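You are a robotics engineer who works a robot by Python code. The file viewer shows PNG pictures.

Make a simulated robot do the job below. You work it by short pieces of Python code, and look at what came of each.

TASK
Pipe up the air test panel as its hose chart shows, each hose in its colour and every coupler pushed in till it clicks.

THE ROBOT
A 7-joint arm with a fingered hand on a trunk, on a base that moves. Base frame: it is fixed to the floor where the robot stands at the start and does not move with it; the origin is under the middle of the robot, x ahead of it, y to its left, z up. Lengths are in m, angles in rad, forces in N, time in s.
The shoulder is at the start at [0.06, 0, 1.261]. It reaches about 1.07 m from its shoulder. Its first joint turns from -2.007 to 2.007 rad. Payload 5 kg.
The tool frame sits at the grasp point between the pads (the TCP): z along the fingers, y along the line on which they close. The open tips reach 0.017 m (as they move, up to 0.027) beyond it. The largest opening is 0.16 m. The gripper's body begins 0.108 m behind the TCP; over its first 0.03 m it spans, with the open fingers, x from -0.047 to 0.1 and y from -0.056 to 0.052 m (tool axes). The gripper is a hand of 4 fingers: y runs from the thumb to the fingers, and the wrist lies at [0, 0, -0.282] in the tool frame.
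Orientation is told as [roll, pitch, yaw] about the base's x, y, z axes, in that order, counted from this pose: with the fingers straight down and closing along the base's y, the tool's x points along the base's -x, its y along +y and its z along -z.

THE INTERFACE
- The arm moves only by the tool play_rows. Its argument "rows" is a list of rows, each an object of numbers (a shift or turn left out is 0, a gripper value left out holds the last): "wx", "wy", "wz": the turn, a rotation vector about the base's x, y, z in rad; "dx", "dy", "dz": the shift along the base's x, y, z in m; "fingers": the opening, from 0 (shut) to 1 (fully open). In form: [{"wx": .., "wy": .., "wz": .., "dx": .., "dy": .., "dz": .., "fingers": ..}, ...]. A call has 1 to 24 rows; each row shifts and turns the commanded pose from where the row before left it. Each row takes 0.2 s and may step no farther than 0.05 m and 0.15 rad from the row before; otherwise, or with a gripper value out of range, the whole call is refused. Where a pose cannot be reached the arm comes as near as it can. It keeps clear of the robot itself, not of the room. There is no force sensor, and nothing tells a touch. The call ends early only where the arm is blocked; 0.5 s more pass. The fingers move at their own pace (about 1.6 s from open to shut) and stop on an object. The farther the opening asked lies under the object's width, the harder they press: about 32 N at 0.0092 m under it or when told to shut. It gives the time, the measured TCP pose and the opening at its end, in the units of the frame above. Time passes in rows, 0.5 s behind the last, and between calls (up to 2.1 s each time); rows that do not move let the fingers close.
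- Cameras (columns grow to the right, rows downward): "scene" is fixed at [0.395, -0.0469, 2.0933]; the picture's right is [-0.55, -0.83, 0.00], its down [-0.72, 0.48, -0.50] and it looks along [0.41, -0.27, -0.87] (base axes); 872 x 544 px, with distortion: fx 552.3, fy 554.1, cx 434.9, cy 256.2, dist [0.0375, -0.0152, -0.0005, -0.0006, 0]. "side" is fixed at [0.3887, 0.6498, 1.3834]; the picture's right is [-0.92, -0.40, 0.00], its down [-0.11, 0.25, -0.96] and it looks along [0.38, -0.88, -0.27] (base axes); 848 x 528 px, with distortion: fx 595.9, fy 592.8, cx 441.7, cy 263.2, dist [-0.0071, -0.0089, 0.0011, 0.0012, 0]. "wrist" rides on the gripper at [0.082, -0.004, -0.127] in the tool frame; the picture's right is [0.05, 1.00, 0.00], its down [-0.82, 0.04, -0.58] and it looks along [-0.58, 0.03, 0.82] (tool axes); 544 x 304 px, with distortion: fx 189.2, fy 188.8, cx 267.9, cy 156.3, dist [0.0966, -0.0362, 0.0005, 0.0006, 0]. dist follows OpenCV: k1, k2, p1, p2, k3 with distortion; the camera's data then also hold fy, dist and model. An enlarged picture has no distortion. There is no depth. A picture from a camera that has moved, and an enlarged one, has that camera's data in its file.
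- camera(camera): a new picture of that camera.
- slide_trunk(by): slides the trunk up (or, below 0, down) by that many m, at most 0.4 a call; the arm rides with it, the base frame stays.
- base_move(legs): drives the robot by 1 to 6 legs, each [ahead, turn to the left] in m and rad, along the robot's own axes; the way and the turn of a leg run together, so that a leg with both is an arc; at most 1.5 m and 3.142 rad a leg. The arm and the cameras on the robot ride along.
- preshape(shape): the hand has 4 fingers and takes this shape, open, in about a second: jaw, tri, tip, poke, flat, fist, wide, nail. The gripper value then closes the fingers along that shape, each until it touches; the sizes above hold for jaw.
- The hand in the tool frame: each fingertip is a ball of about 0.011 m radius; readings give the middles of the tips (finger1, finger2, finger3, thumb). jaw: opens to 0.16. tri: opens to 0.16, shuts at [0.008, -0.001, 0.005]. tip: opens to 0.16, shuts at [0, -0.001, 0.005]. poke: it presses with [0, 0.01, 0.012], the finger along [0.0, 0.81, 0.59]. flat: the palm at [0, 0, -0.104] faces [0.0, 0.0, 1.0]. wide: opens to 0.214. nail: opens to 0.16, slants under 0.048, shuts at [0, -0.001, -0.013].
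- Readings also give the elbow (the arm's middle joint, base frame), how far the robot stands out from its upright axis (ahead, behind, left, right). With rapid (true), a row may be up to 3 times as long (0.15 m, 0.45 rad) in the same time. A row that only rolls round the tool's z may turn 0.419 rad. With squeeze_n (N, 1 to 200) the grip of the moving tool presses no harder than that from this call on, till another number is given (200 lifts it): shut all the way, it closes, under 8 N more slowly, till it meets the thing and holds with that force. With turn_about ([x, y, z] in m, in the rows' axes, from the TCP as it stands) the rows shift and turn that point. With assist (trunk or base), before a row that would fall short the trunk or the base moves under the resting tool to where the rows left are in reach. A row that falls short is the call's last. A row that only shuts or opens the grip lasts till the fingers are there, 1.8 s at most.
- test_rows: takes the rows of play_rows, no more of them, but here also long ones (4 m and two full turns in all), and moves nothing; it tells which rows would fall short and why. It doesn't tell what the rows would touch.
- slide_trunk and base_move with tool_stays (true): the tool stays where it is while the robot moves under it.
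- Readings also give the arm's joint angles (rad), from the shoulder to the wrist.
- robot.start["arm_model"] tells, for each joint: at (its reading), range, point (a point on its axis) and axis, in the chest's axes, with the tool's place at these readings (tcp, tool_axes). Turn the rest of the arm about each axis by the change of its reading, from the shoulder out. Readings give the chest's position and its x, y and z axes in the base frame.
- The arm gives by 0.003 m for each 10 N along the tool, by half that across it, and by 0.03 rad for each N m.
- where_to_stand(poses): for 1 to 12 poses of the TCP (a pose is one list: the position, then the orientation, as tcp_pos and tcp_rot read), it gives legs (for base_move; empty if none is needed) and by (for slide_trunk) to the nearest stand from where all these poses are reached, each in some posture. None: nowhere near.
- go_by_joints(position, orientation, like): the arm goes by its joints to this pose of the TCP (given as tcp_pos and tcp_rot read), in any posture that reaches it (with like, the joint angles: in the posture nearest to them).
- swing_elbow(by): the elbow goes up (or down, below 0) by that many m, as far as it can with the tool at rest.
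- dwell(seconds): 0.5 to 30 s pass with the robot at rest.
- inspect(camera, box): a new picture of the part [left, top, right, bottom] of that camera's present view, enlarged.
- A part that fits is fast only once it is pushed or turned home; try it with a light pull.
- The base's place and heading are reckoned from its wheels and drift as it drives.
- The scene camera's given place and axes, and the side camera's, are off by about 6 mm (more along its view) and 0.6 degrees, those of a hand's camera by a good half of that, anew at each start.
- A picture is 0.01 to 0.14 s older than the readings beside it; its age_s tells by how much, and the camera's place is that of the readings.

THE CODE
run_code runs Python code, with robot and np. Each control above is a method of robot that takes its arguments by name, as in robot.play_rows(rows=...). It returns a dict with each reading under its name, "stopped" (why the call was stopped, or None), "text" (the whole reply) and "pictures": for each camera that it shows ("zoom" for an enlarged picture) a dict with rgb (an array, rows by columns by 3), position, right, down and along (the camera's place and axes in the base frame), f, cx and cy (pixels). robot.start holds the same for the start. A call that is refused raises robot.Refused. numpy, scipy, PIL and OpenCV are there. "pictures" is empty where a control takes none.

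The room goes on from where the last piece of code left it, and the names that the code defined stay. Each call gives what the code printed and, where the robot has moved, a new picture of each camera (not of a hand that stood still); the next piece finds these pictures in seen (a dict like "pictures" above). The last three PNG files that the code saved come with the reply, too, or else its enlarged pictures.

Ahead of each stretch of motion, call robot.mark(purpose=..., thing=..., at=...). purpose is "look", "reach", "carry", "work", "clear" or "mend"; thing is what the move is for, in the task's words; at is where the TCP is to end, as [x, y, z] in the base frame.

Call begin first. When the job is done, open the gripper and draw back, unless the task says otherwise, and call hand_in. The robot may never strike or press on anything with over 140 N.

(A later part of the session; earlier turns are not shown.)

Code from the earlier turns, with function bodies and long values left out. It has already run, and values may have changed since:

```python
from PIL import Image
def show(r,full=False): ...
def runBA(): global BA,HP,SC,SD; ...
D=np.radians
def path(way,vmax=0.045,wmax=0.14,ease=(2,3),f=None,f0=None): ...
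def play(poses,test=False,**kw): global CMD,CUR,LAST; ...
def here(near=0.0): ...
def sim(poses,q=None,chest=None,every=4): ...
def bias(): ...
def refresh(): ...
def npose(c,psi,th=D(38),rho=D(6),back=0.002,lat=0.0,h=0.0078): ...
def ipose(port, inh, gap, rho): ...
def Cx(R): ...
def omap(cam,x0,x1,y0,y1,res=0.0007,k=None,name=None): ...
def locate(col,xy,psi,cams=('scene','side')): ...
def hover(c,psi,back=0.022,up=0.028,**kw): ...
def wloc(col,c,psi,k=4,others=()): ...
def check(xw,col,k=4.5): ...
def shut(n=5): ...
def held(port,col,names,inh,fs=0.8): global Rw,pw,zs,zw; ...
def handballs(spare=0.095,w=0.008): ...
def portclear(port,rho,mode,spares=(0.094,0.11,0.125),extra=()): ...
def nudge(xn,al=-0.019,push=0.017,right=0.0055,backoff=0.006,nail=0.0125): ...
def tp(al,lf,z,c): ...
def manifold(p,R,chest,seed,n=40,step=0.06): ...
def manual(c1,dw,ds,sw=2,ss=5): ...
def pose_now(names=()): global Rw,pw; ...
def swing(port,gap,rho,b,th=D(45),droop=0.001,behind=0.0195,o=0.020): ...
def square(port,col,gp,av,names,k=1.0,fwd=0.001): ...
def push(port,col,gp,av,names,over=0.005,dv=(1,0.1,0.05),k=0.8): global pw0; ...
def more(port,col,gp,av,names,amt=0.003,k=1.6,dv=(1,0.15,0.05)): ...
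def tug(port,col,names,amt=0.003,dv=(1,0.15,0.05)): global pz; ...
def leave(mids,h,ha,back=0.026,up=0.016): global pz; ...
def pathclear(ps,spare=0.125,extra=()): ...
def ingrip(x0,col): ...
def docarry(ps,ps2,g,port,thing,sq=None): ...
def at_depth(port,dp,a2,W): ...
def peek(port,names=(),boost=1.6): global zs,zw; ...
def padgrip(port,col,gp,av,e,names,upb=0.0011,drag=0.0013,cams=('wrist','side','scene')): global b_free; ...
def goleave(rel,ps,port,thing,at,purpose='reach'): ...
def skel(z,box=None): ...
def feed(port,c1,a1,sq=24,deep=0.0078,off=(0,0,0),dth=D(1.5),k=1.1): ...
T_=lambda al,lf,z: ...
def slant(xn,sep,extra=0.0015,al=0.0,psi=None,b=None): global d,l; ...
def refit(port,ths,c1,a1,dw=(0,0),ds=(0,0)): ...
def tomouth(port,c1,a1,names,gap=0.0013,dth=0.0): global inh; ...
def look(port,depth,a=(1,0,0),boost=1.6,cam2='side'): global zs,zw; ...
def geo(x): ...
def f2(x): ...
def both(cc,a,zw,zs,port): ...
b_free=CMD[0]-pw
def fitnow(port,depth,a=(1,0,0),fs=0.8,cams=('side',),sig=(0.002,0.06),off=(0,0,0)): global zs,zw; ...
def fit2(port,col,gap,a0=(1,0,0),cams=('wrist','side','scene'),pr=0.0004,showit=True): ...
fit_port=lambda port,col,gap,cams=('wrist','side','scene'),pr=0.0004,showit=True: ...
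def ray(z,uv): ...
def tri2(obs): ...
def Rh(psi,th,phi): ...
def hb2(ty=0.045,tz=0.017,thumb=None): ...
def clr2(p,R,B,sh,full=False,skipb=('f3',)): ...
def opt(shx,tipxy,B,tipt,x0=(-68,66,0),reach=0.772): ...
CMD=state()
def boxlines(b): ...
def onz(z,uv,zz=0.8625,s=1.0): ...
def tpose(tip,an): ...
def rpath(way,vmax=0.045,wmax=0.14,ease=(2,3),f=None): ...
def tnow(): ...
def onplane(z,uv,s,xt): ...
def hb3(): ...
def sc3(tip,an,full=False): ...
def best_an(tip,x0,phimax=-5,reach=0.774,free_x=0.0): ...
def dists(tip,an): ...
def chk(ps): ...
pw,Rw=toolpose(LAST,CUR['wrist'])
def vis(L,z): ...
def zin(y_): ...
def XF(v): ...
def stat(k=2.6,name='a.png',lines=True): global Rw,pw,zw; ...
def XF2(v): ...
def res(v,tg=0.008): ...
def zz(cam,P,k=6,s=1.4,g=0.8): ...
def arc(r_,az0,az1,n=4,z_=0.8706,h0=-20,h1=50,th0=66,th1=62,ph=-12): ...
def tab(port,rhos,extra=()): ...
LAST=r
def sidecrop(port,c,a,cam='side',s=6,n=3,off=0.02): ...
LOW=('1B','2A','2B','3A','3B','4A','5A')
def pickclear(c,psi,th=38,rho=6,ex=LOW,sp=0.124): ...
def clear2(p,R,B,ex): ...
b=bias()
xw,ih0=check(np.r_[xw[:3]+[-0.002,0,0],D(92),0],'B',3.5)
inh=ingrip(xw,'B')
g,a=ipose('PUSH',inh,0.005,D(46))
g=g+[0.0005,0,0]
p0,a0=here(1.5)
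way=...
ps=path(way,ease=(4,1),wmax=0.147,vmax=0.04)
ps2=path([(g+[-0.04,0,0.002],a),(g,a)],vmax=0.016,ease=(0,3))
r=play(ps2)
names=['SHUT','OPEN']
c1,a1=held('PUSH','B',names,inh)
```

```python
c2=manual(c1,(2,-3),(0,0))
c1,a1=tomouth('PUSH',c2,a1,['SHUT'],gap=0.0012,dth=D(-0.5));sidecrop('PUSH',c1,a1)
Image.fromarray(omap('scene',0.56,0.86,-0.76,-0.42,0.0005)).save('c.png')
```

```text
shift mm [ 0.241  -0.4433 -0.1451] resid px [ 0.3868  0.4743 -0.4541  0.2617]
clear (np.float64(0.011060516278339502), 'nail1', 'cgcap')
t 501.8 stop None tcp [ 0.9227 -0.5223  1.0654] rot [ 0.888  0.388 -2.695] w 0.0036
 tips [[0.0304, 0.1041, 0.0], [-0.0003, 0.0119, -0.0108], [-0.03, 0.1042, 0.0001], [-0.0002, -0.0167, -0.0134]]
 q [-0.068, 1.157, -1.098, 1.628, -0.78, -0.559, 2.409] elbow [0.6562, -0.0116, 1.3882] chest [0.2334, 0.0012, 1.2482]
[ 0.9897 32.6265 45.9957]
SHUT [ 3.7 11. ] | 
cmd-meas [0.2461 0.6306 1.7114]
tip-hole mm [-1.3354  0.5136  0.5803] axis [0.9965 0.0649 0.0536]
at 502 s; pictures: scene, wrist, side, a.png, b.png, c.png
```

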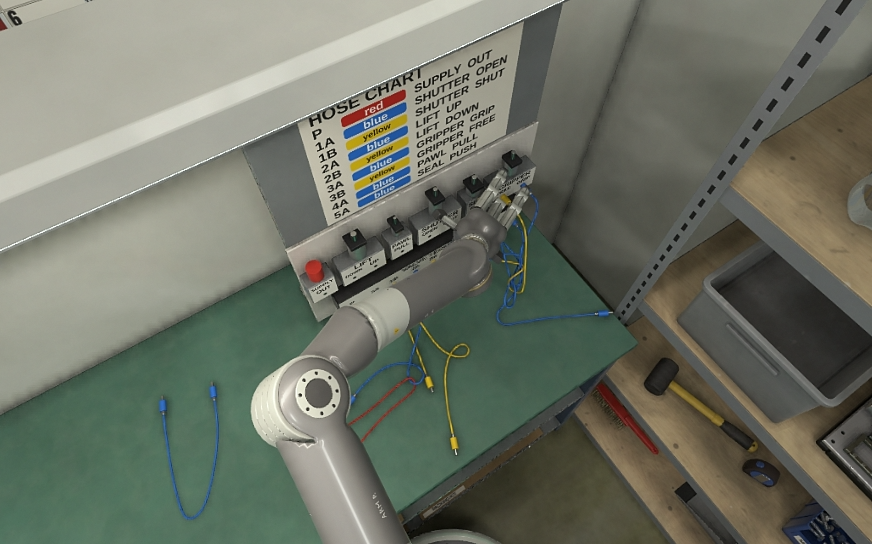

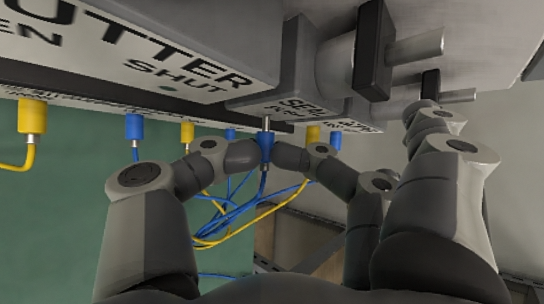

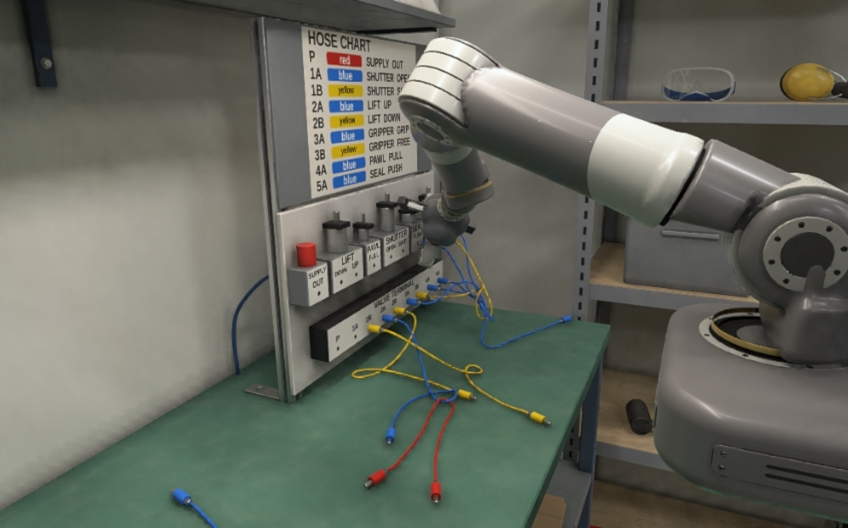

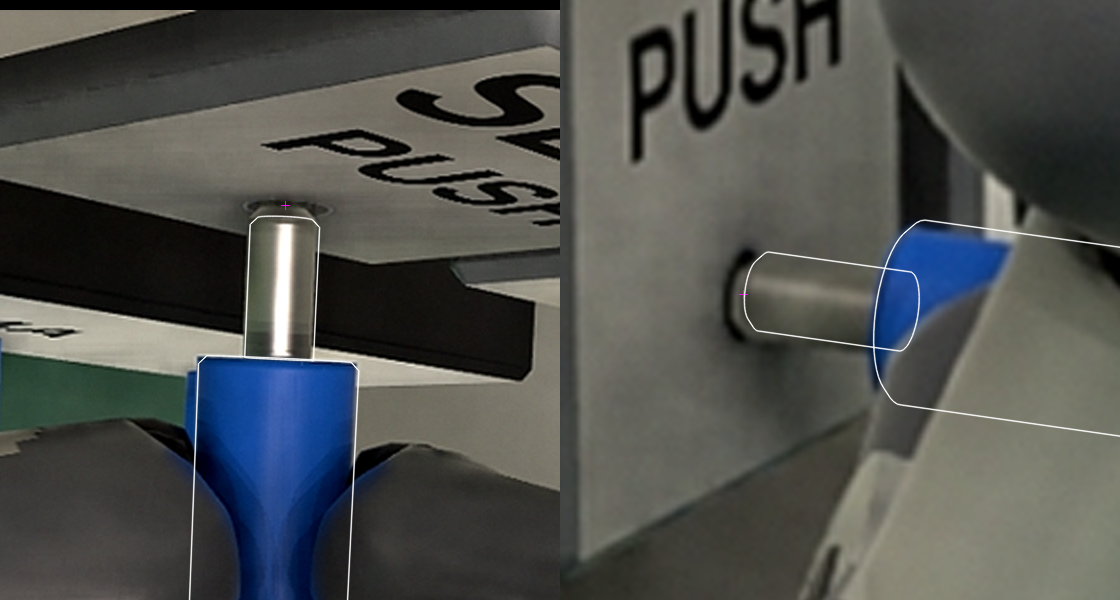

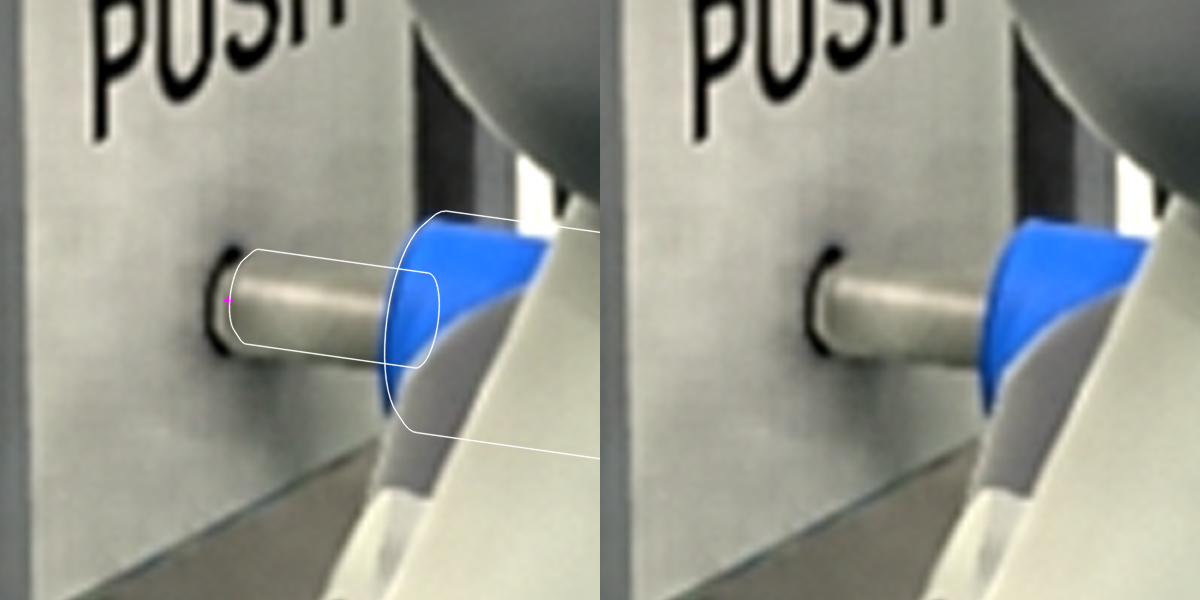

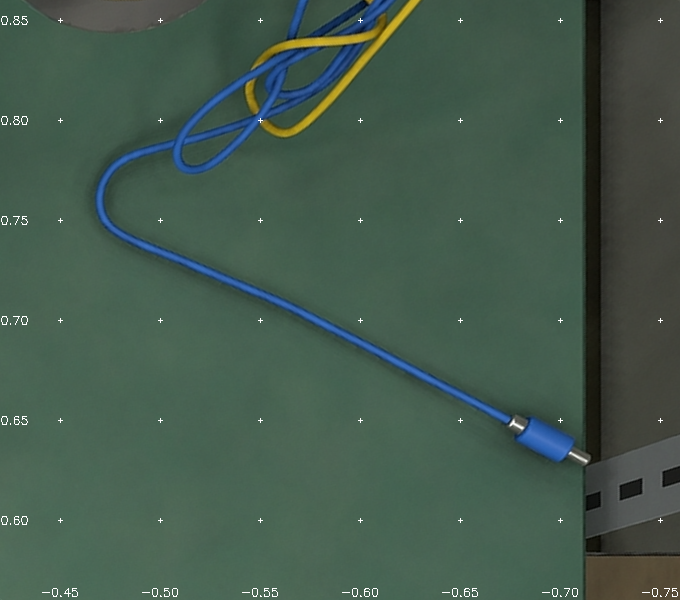

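```python
c2=manual(c1,(-3,-2),(-5,6));print((c2+a1*0.024-HP['PUSH'])*1000)
feed('PUSH',c2,a1,sq=22,deep=0.0072,dth=D(1.5))
pose_now(['SHUT']);c=pw+Rw@inh[0];print((c+(c2-c1)+a1*0.024-HP['PUSH'])*1000)
look('PUSH',0.005);sidecrop('PUSH',HP['PUSH']+[0.005-0.024,0,0],np.array([1.,0,0]))
```

```text
shift mm [ 0.2717  0.0981 -0.4123] resid px [-1.0411 -1.2563  1.2019 -0.705 ]
[-1.0638  0.6118  0.168 ]
t 504.0 stop None tcp [ 0.9298 -0.5216  1.0676] rot [ 0.898  0.4   -2.674] w 0.0033
 tips [[0.0299, 0.0958, 0.0039], [-0.0003, 0.0119, -0.0108], [-0.03, 0.0948, 0.0034], [-0.0002, -0.0167, -0.0134]]
 q [-0.061, 1.162, -1.096, 1.621, -0.737, -0.578, 2.382] elbow [0.6597, -0.0118, 1.3872] chest [0.2329, 0.0011, 1.2482]
SHUT [ 1.1 -0.6] | 
cmd-meas [2.5416 1.5283 1.7741]
[4.9078 1.0247 1.5608]
in hand [ 0.0776 -3.1704  0.3675]
at 504 s; pictures: scene, wrist, side, a.png, b.png
```

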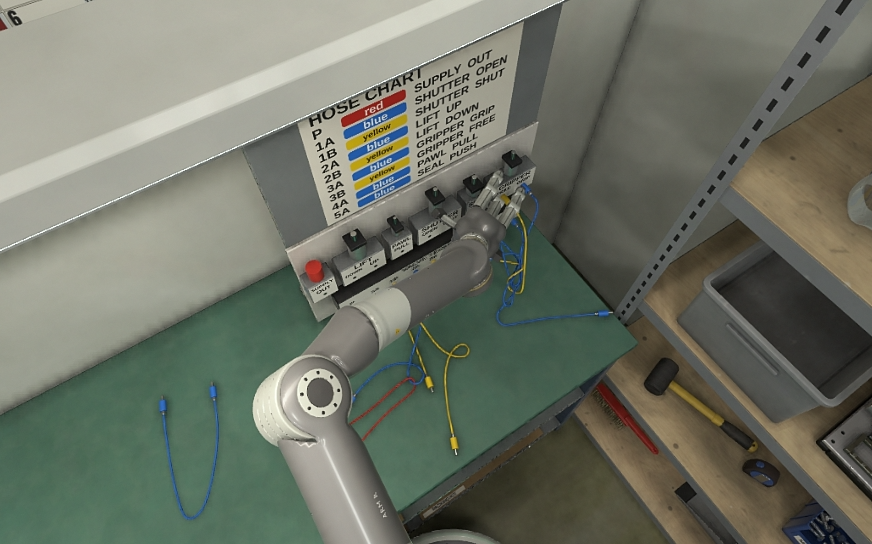

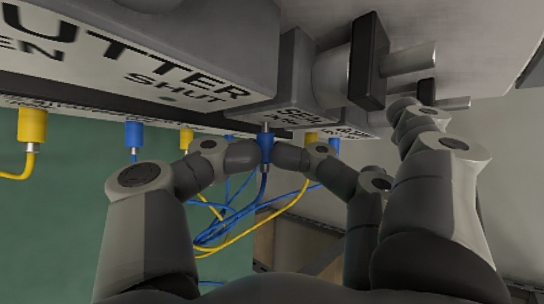

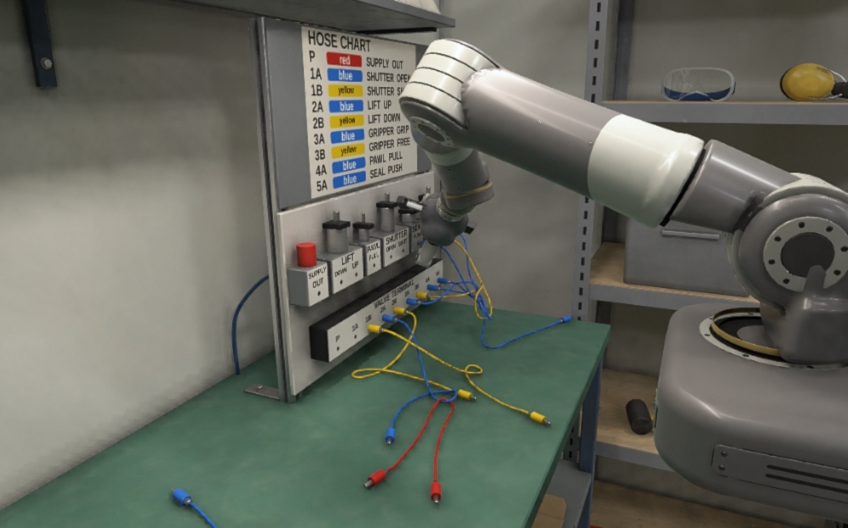

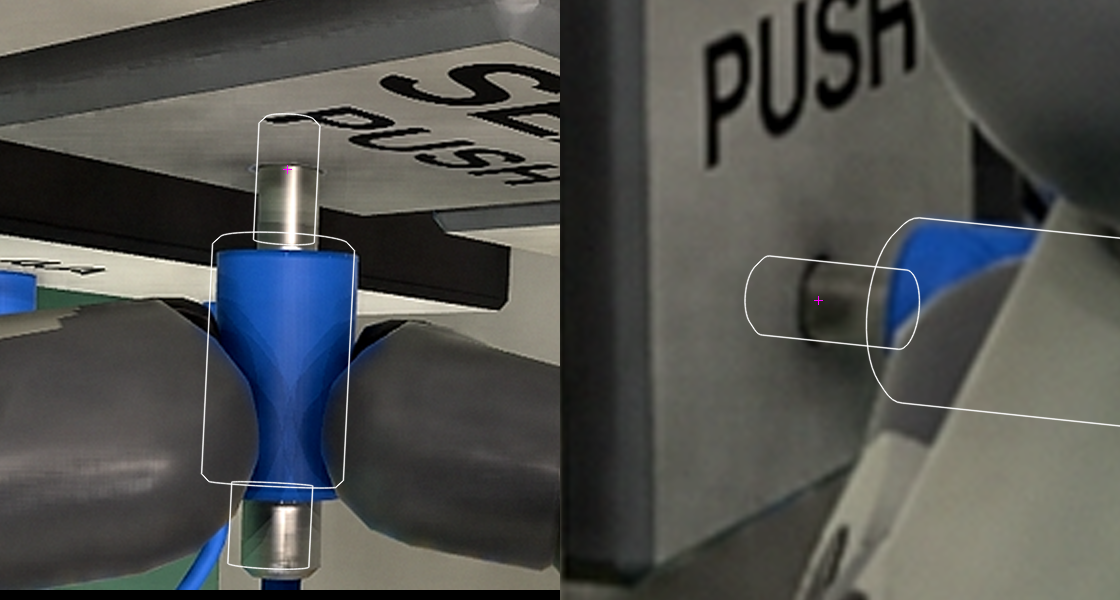

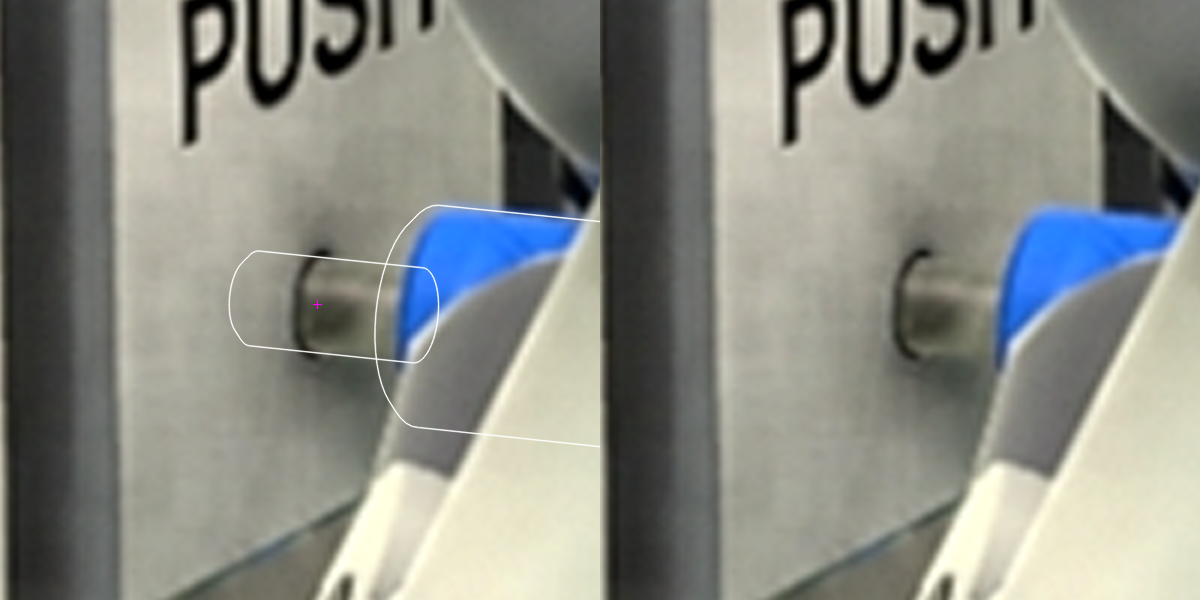

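```python
b=np.array([0,0.001,0.002])
ps=swing('PUSH',0.0084,D(46),b,th=D(49),droop=0.0025)
print(len(ps),pathclear([(p-b,R,f) for p,R,f in ps],0.118,('FREE',)))
r=play(ps);show(r)
pose_now(['SHUT']);gp,av,e=fit_port('PUSH','B',0.0084,('wrist','side'))
```

```text
5 (np.float64(8.4), 4, ('f1', 'cgcap'))
t 506.3 stop None tcp [ 0.9307 -0.5285  1.0579] rot [ 1.011  0.554 -2.453] w 0.0191
 tips [[0.0298, 0.1243, -0.0136], [-0.0006, 0.0204, -0.011], [-0.0305, 0.1246, -0.0147], [0.0007, -0.0229, -0.0143]]
 q [0.042, 1.203, -1.054, 1.669, -0.298, -0.969, 2.169] elbow [0.6603, -0.0508, 1.3666] chest [0.2326, -0.0013, 1.2469]
SHUT [  6.1 -16.6] | 
cmd-meas [0.9366 2.1621 0.3432]
gap 6.3 yaw 4.9 pitch 5.3 | pinch-axis up 1.9 y 0.3 along -9.8| pinch-hole [-28.08    -1.5086  -1.3292] nuis [ 0.4856  0.1497 -0.1193 -0.1764] [377, 133]
at 506 s; pictures: scene, wrist, side, a.png
```

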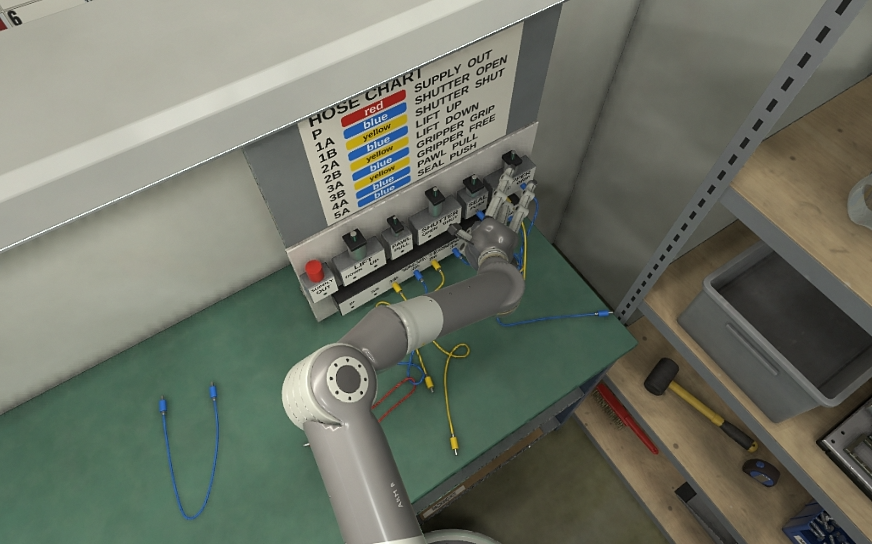

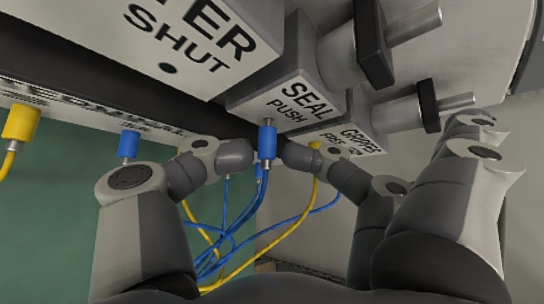

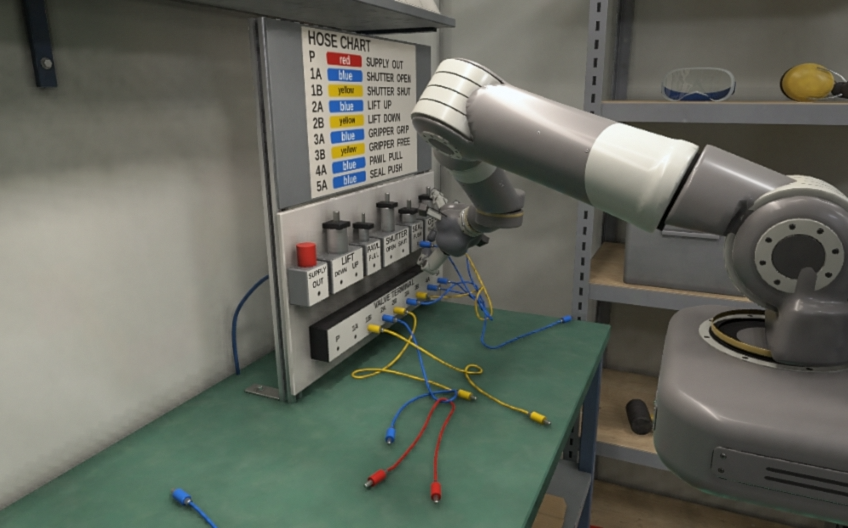

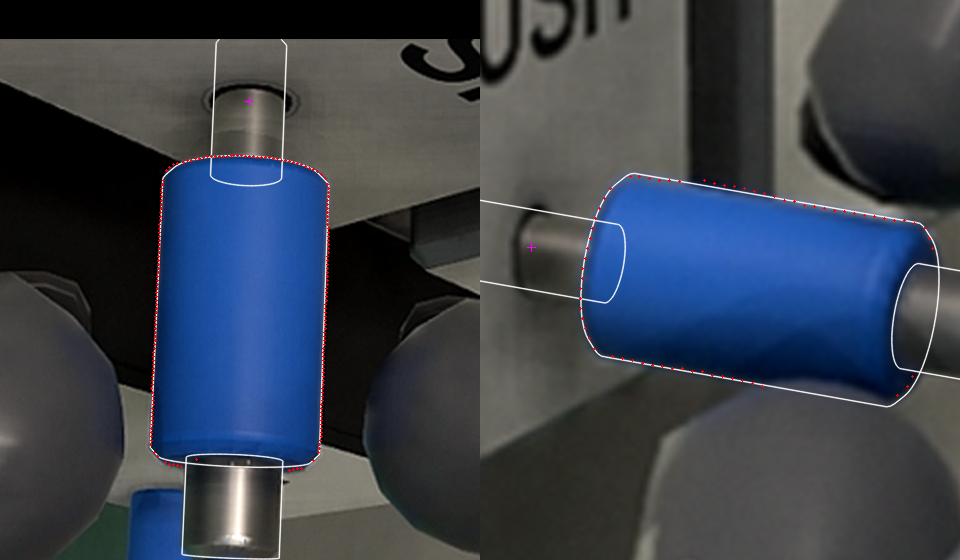

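```python
def padgrip2(port,col,gp,av,e,names,upb=0.0009,drag=0.0008,cams=('wrist','side','scene'),al0=-0.0062,fwd=0.002):
    global b_free
    T=np.array(LAST['fingertips']);mid=pw+Rw@((T[1]+T[3])/2);cc=HP[port]+[0.003,0,0]-av*(gp+0.015);al=(mid-cc)@av
    u=np.cross(Rw[:,1],[1,0,0]);b_free=CMD[0]-pw
    g1=CMD[0]-(e@u-upb)*u+av*(al0-al)-(e@Rw[:,1])*Rw[:,1]
    lev=av*(gp+0.0215)-drag*u;lev[0]=fwd
    g2=g1+lev
    r=play(([(g1,CMD[1],None)] if np.linalg.norm(g1-CMD[0])>0.0004 else [])+[(g1,CMD[1],0.0),(g2,CMD[1],None)],squeeze_n=200);show(r)
    pose_now(names);return fit_port(port,col,gp,cams)
gp,av,e=padgrip2('PUSH','B',gp,av,e,['SHUT'],cams=('wrist','side'))
```

```text
t 507.9 stop None tcp [ 0.9357 -0.5279  1.0582] rot [ 1.006  0.555 -2.457] w 0.0088
 tips [[0.03, 0.1063, -0.0013], [0.0, 0.0147, -0.0125], [-0.0304, 0.1058, -0.0008], [0.0001, -0.0163, -0.0153]]
 q [0.035, 1.215, -1.061, 1.656, -0.302, -0.958, 2.185] elbow [0.6619, -0.0484, 1.3666] chest [0.2331, -0.0, 1.2472]
SHUT [  6.5 -14.5] | 
cmd-meas [1.5921 3.4425 2.1958]
gap 6.7 yaw 0.4 pitch 0.2 | pinch-axis up -1.0 y -0.0 along -5.4| pinch-hole [-24.1306  -0.8914  -0.8318] nuis [ 0.3105  0.1523 -0.1743 -0.1822] [201, 104]
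at 508 s; pictures: scene, wrist, side, a.png
```

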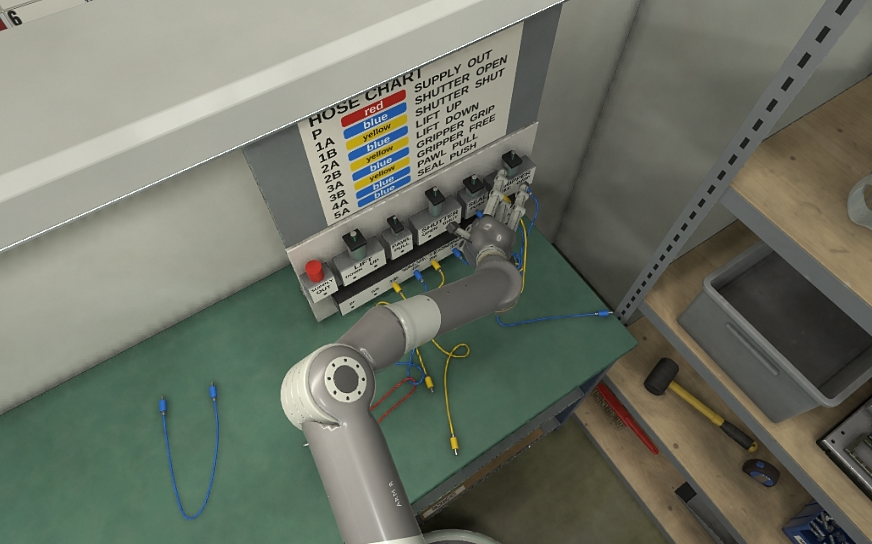

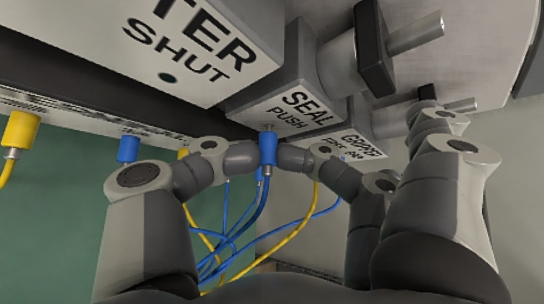

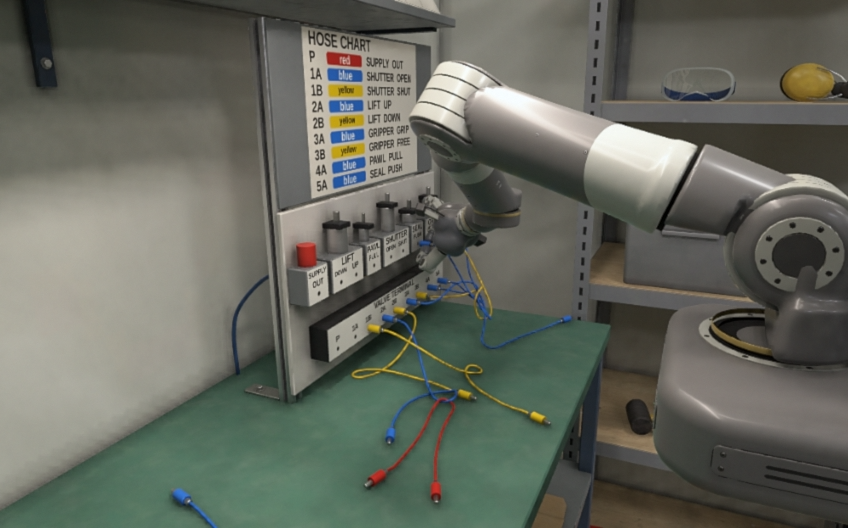

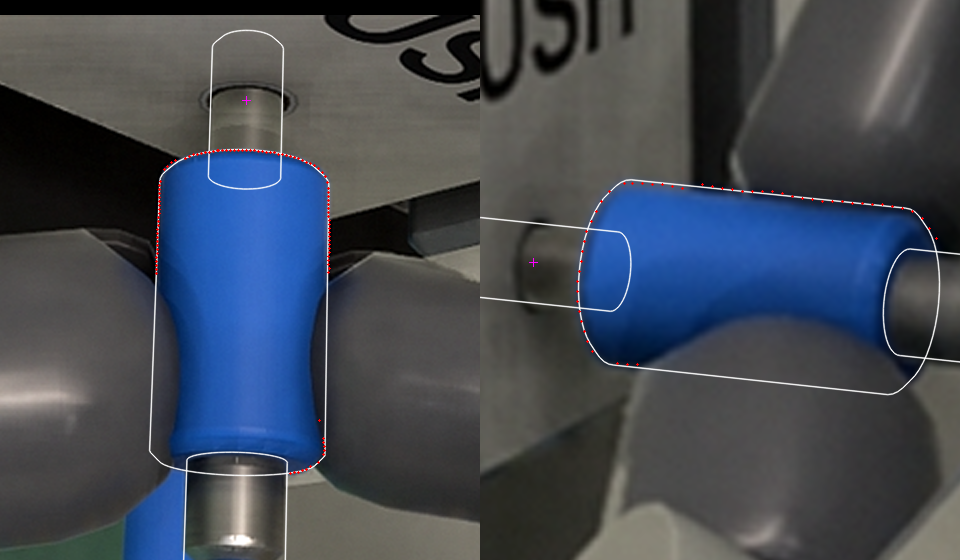

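```python
gp,av,e=push('PUSH','B',gp,av,['SHUT'],over=0.008,dv=(1,0.10,0.02),k=0.6)
```

```text
t 509.1 stop None tcp [ 0.943  -0.5275  1.0577] rot [ 1.007  0.553 -2.461] w 0.0086
 tips [[0.0299, 0.0988, 0.0035], [0.0, 0.0147, -0.0125], [-0.0295, 0.0978, 0.0041], [0.0001, -0.0156, -0.0161]]
 q [0.035, 1.216, -1.056, 1.634, -0.318, -0.927, 2.189] elbow [0.6651, -0.0467, 1.3652] chest [0.2323, -0.0004, 1.2473]
SHUT [ 2.5 -4.4] | 
cmd-meas [7.4185 4.6219 2.6854]
hand moved [ 7.8976  0.3021 -0.1488]
gap -0.5 yaw -0.6 pitch -1.3 | pinch-axis up -1.3 y -0.2 along -4.9| pinch-hole [-16.4896  -0.5834  -0.5354] nuis [-0.021   0.1412  0.0391 -0.2063 -0.1559  0.0376] [198, 105, 65]
at 509 s; pictures: scene, wrist, side, a.png
```

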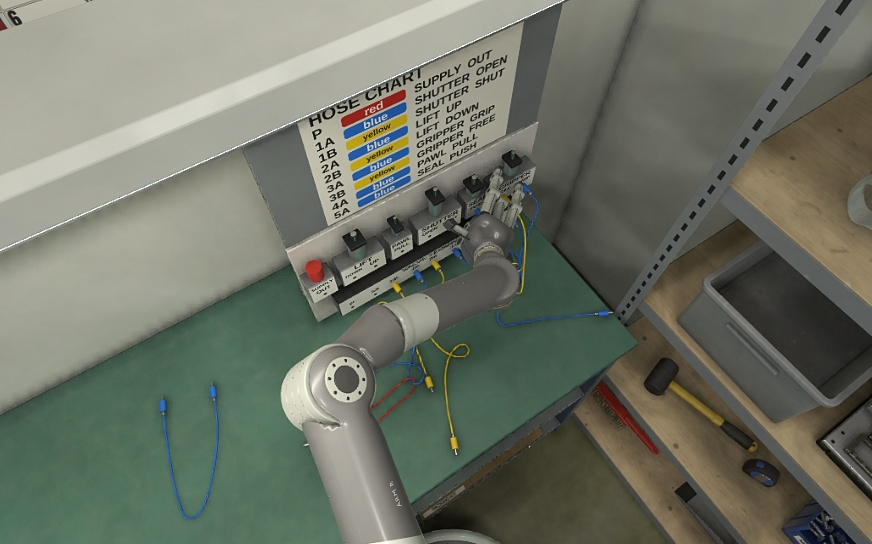

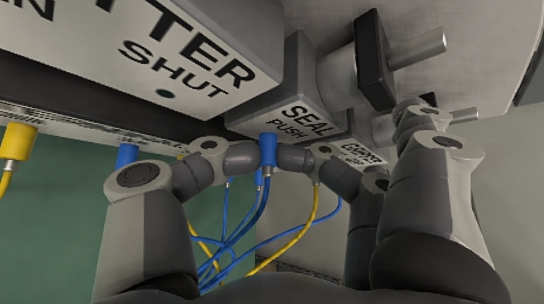

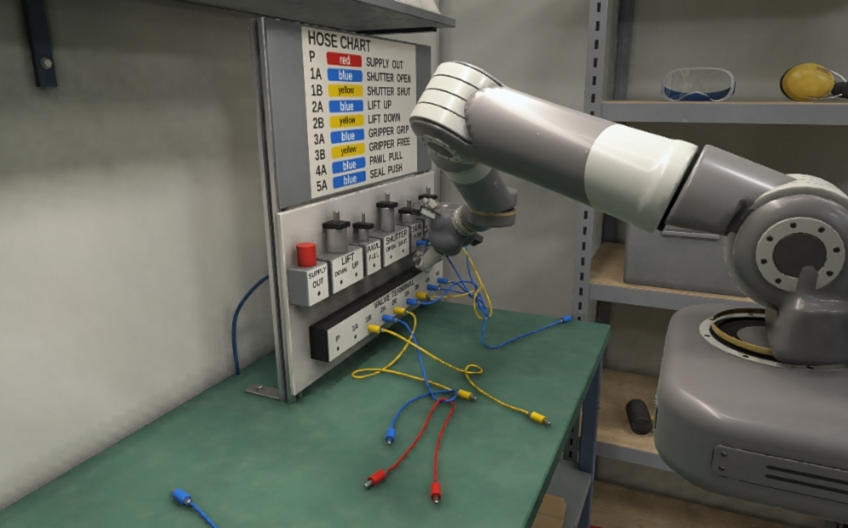

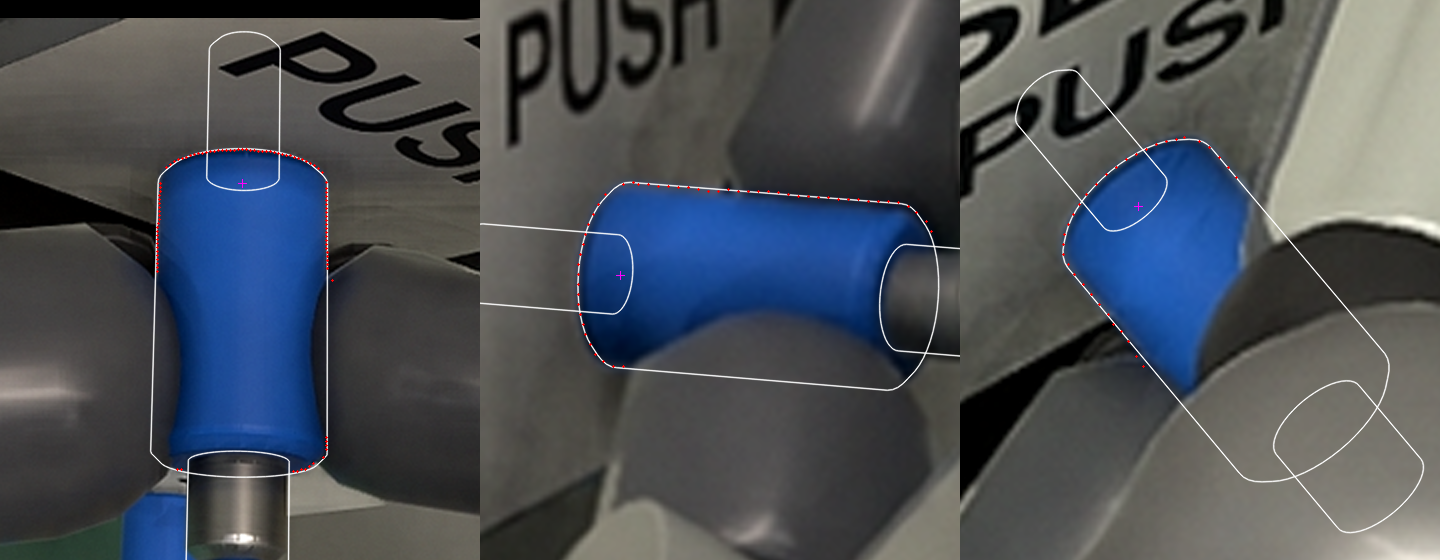

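```python
gp,av,e=tug('PUSH','B',['SHUT'])
Image.open('a.png').save('c.png')
xY=locate('Y',(0.588,-0.222),D(160));Image.fromarray(omap('side',0.52,0.95,-0.5,0.1,0.0006)).save('b.png')
```

```text
t 510.1 stop None tcp [ 0.9424 -0.527   1.0582] rot [ 1.009  0.557 -2.451] w 0.0075
 tips [[0.0299, 0.0988, 0.0035], [0.0, 0.0147, -0.0125], [-0.03, 0.0971, 0.0041], [-0.0004, -0.0164, -0.0149]]
 q [0.037, 1.223, -1.063, 1.639, -0.302, -0.953, 2.194] elbow [0.6656, -0.0474, 1.3614] chest [0.2348, 0.0002, 1.248]
SHUT [  2.8 -16.1] | 
cmd-meas [-2.983   0.3457  0.4043]
gap -0.5 yaw -0.2 pitch 0.1 | pinch-axis up -1.5 y -0.6 along -5.8| pinch-hole [-17.3241  -0.6224  -1.4751] nuis [ 0.1887  0.1481 -0.0017 -0.0695 -0.1783  0.0547] [204, 104, 73]
coupler [ 0.5861 -0.2208  0.8674] 156.51376881454155 0.0002569820831754442 [194, 225]
at 510 s; pictures: scene, wrist, side, c.png, a.png, b.png
```

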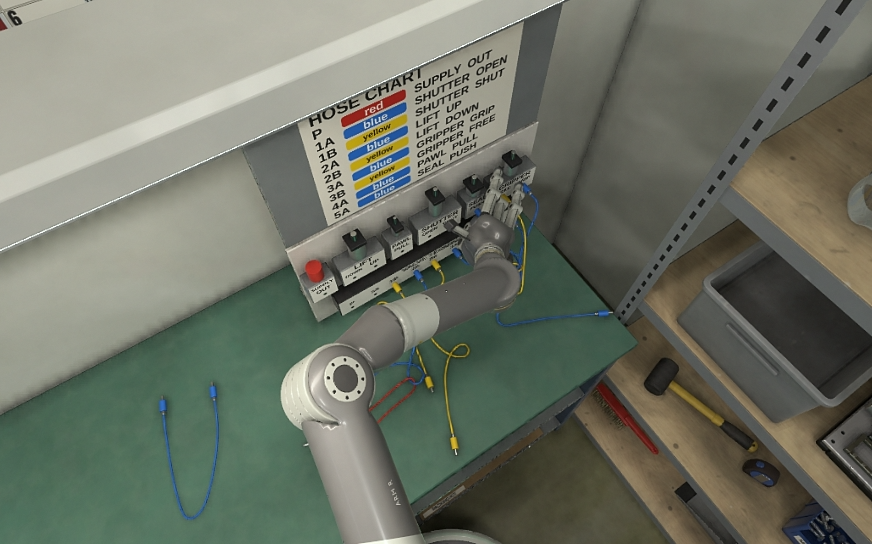

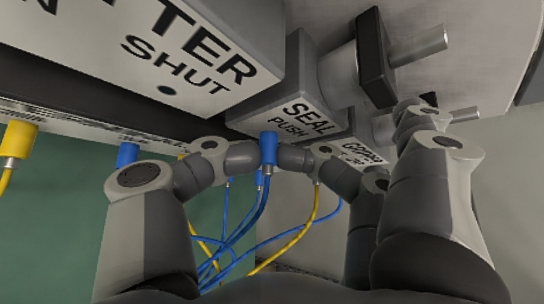

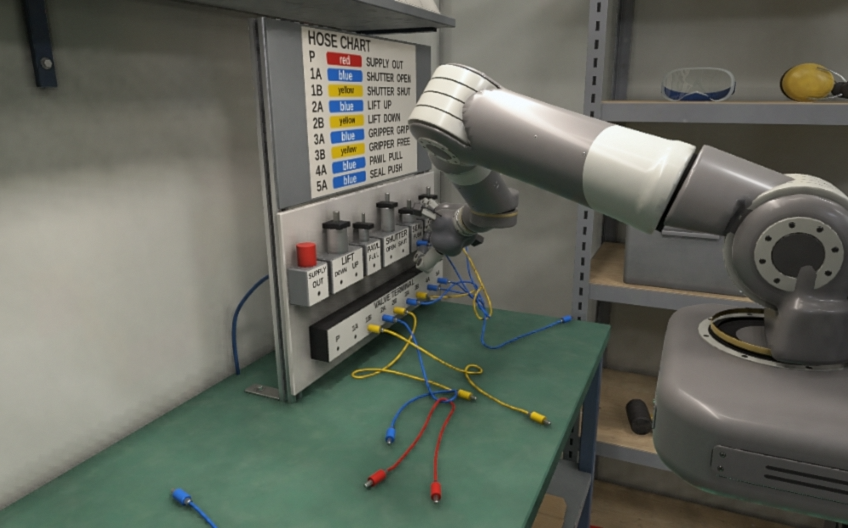

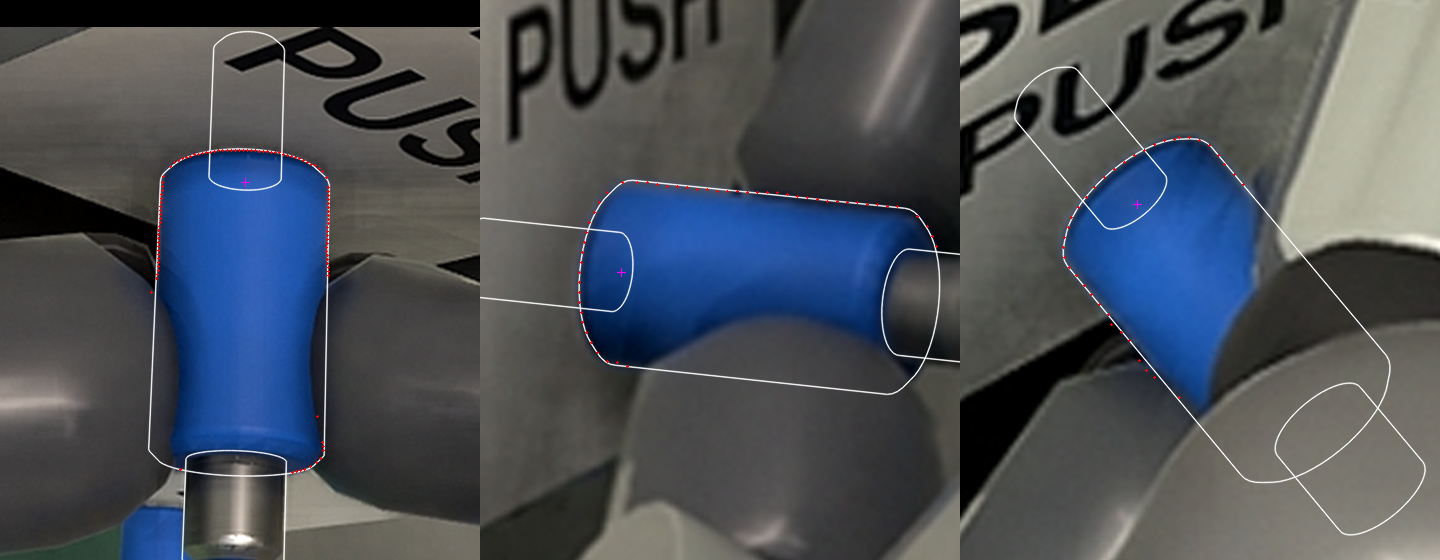

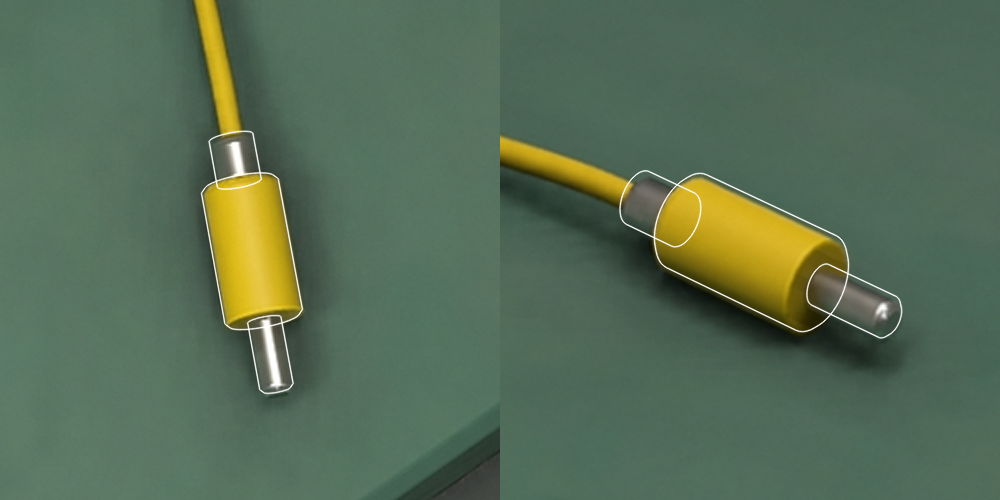

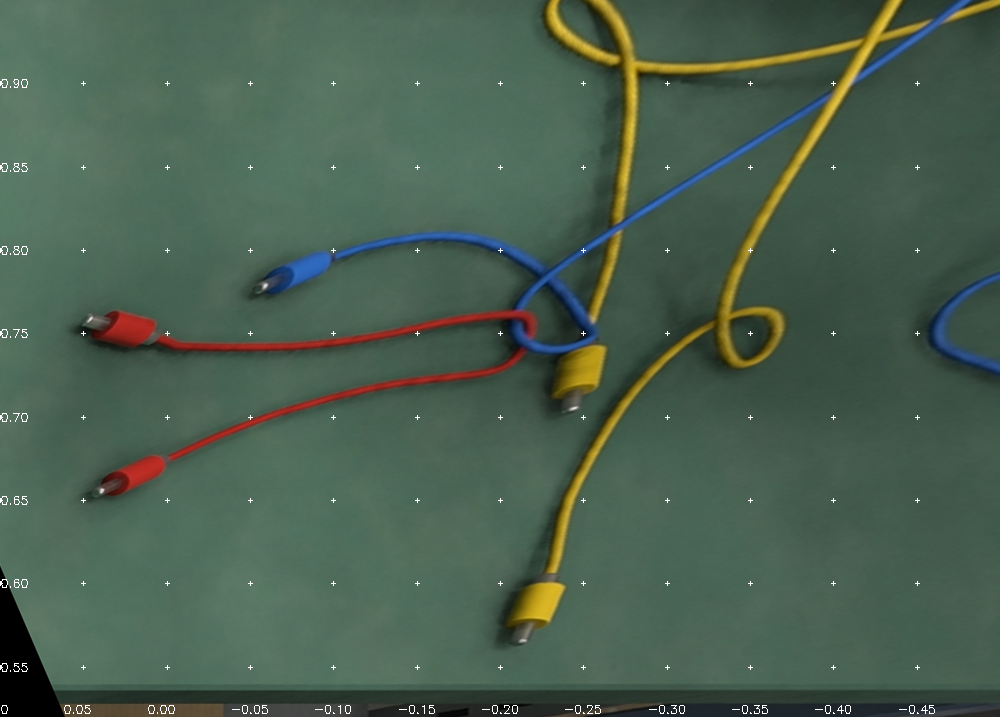

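```python
h,ha=hover(xY[:3],xY[3],back=0.016,up=0.026,lat=0.002)
rel,ps=leave([([0.80,-0.44,1.10],[25,46,35]),([0.665,-0.29,1.0],[105,40,12]),(h+[0.015,-0.012,0.03],np.degrees(ha)-[10,0,0])],h,ha)
sim(ps,every=4);print(pathclear(ps,0.124,('FREE',)))
goleave(rel,ps,'PUSH','yellow hose coupler (1B) for SHUT',xY[:3])
xw,z=wloc('Y',xY[:3],xY[3],3.5)
Image.fromarray(zz('side',HP['PUSH']+[-0.03,-0.02,-0.04],4)).save('b.png')
```

```text
0 [ 0.02  1.2  -1.07  1.69 -0.3  -0.98  2.18] 0.0 elbow [ 0.66 -0.04  1.37] wrist [ 0.72 -0.39  1.19]
4 [ 0.16  0.92 -1.08  1.95 -0.63 -1.55  2.25] 0.0 elbow [ 0.6  -0.09  1.47] wrist [ 0.57 -0.42  1.26]
8 [ 0.36  0.93 -1.    1.79 -0.95 -1.99  2.3 ] 0.0 elbow [ 0.59 -0.14  1.46] wrist [ 0.55 -0.48  1.26]
12 [ 0.35  1.07 -0.97  1.61 -1.16 -2.21  2.19] 0.0 elbow [ 0.61 -0.15  1.41] wrist [ 0.62 -0.5   1.23]
16 [ 0.13  1.25 -1.09  1.57 -1.32 -2.24  1.84] 0.0 elbow [ 0.66 -0.08  1.35] wrist [ 0.71 -0.44  1.19]
20 [-0.16  1.49 -1.23  1.67 -1.4  -2.09  1.33] 0.0 elbow [0.68 0.02 1.27] wrist [ 0.75 -0.34  1.14]
22 [-0.22  1.55 -1.24  1.7  -1.39 -2.04  1.21] 0.0 elbow [0.68 0.05 1.24] wrist [ 0.75 -0.32  1.12]
(np.float64(19.3), 0, ('f1', 'cgcap'))
t 515.9 stop None tcp [ 0.6029 -0.2299  0.8944] rot [ 0.135  0.661 -0.327] w 0.0229
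 tips [[0.0295, 0.1219, -0.013], [-0.0004, 0.0225, -0.0122], [-0.0303, 0.124, -0.016], [0.0006, -0.0222, -0.0142]]
 q [-0.206, 1.541, -1.23, 1.693, -1.405, -2.037, 1.215] elbow [0.6808, 0.0446, 1.2457] chest [0.2344, -0.0003, 1.2481]
cmd-meas [-0.0779  1.455   1.3189] [156.4732  38.0982   6.1092]
coupler [ 0.5869 -0.22    0.8674] 156.5340019179422 0.00018150853481729872 [272]
at 516 s; pictures: scene, wrist, side, a.png, b.png
```

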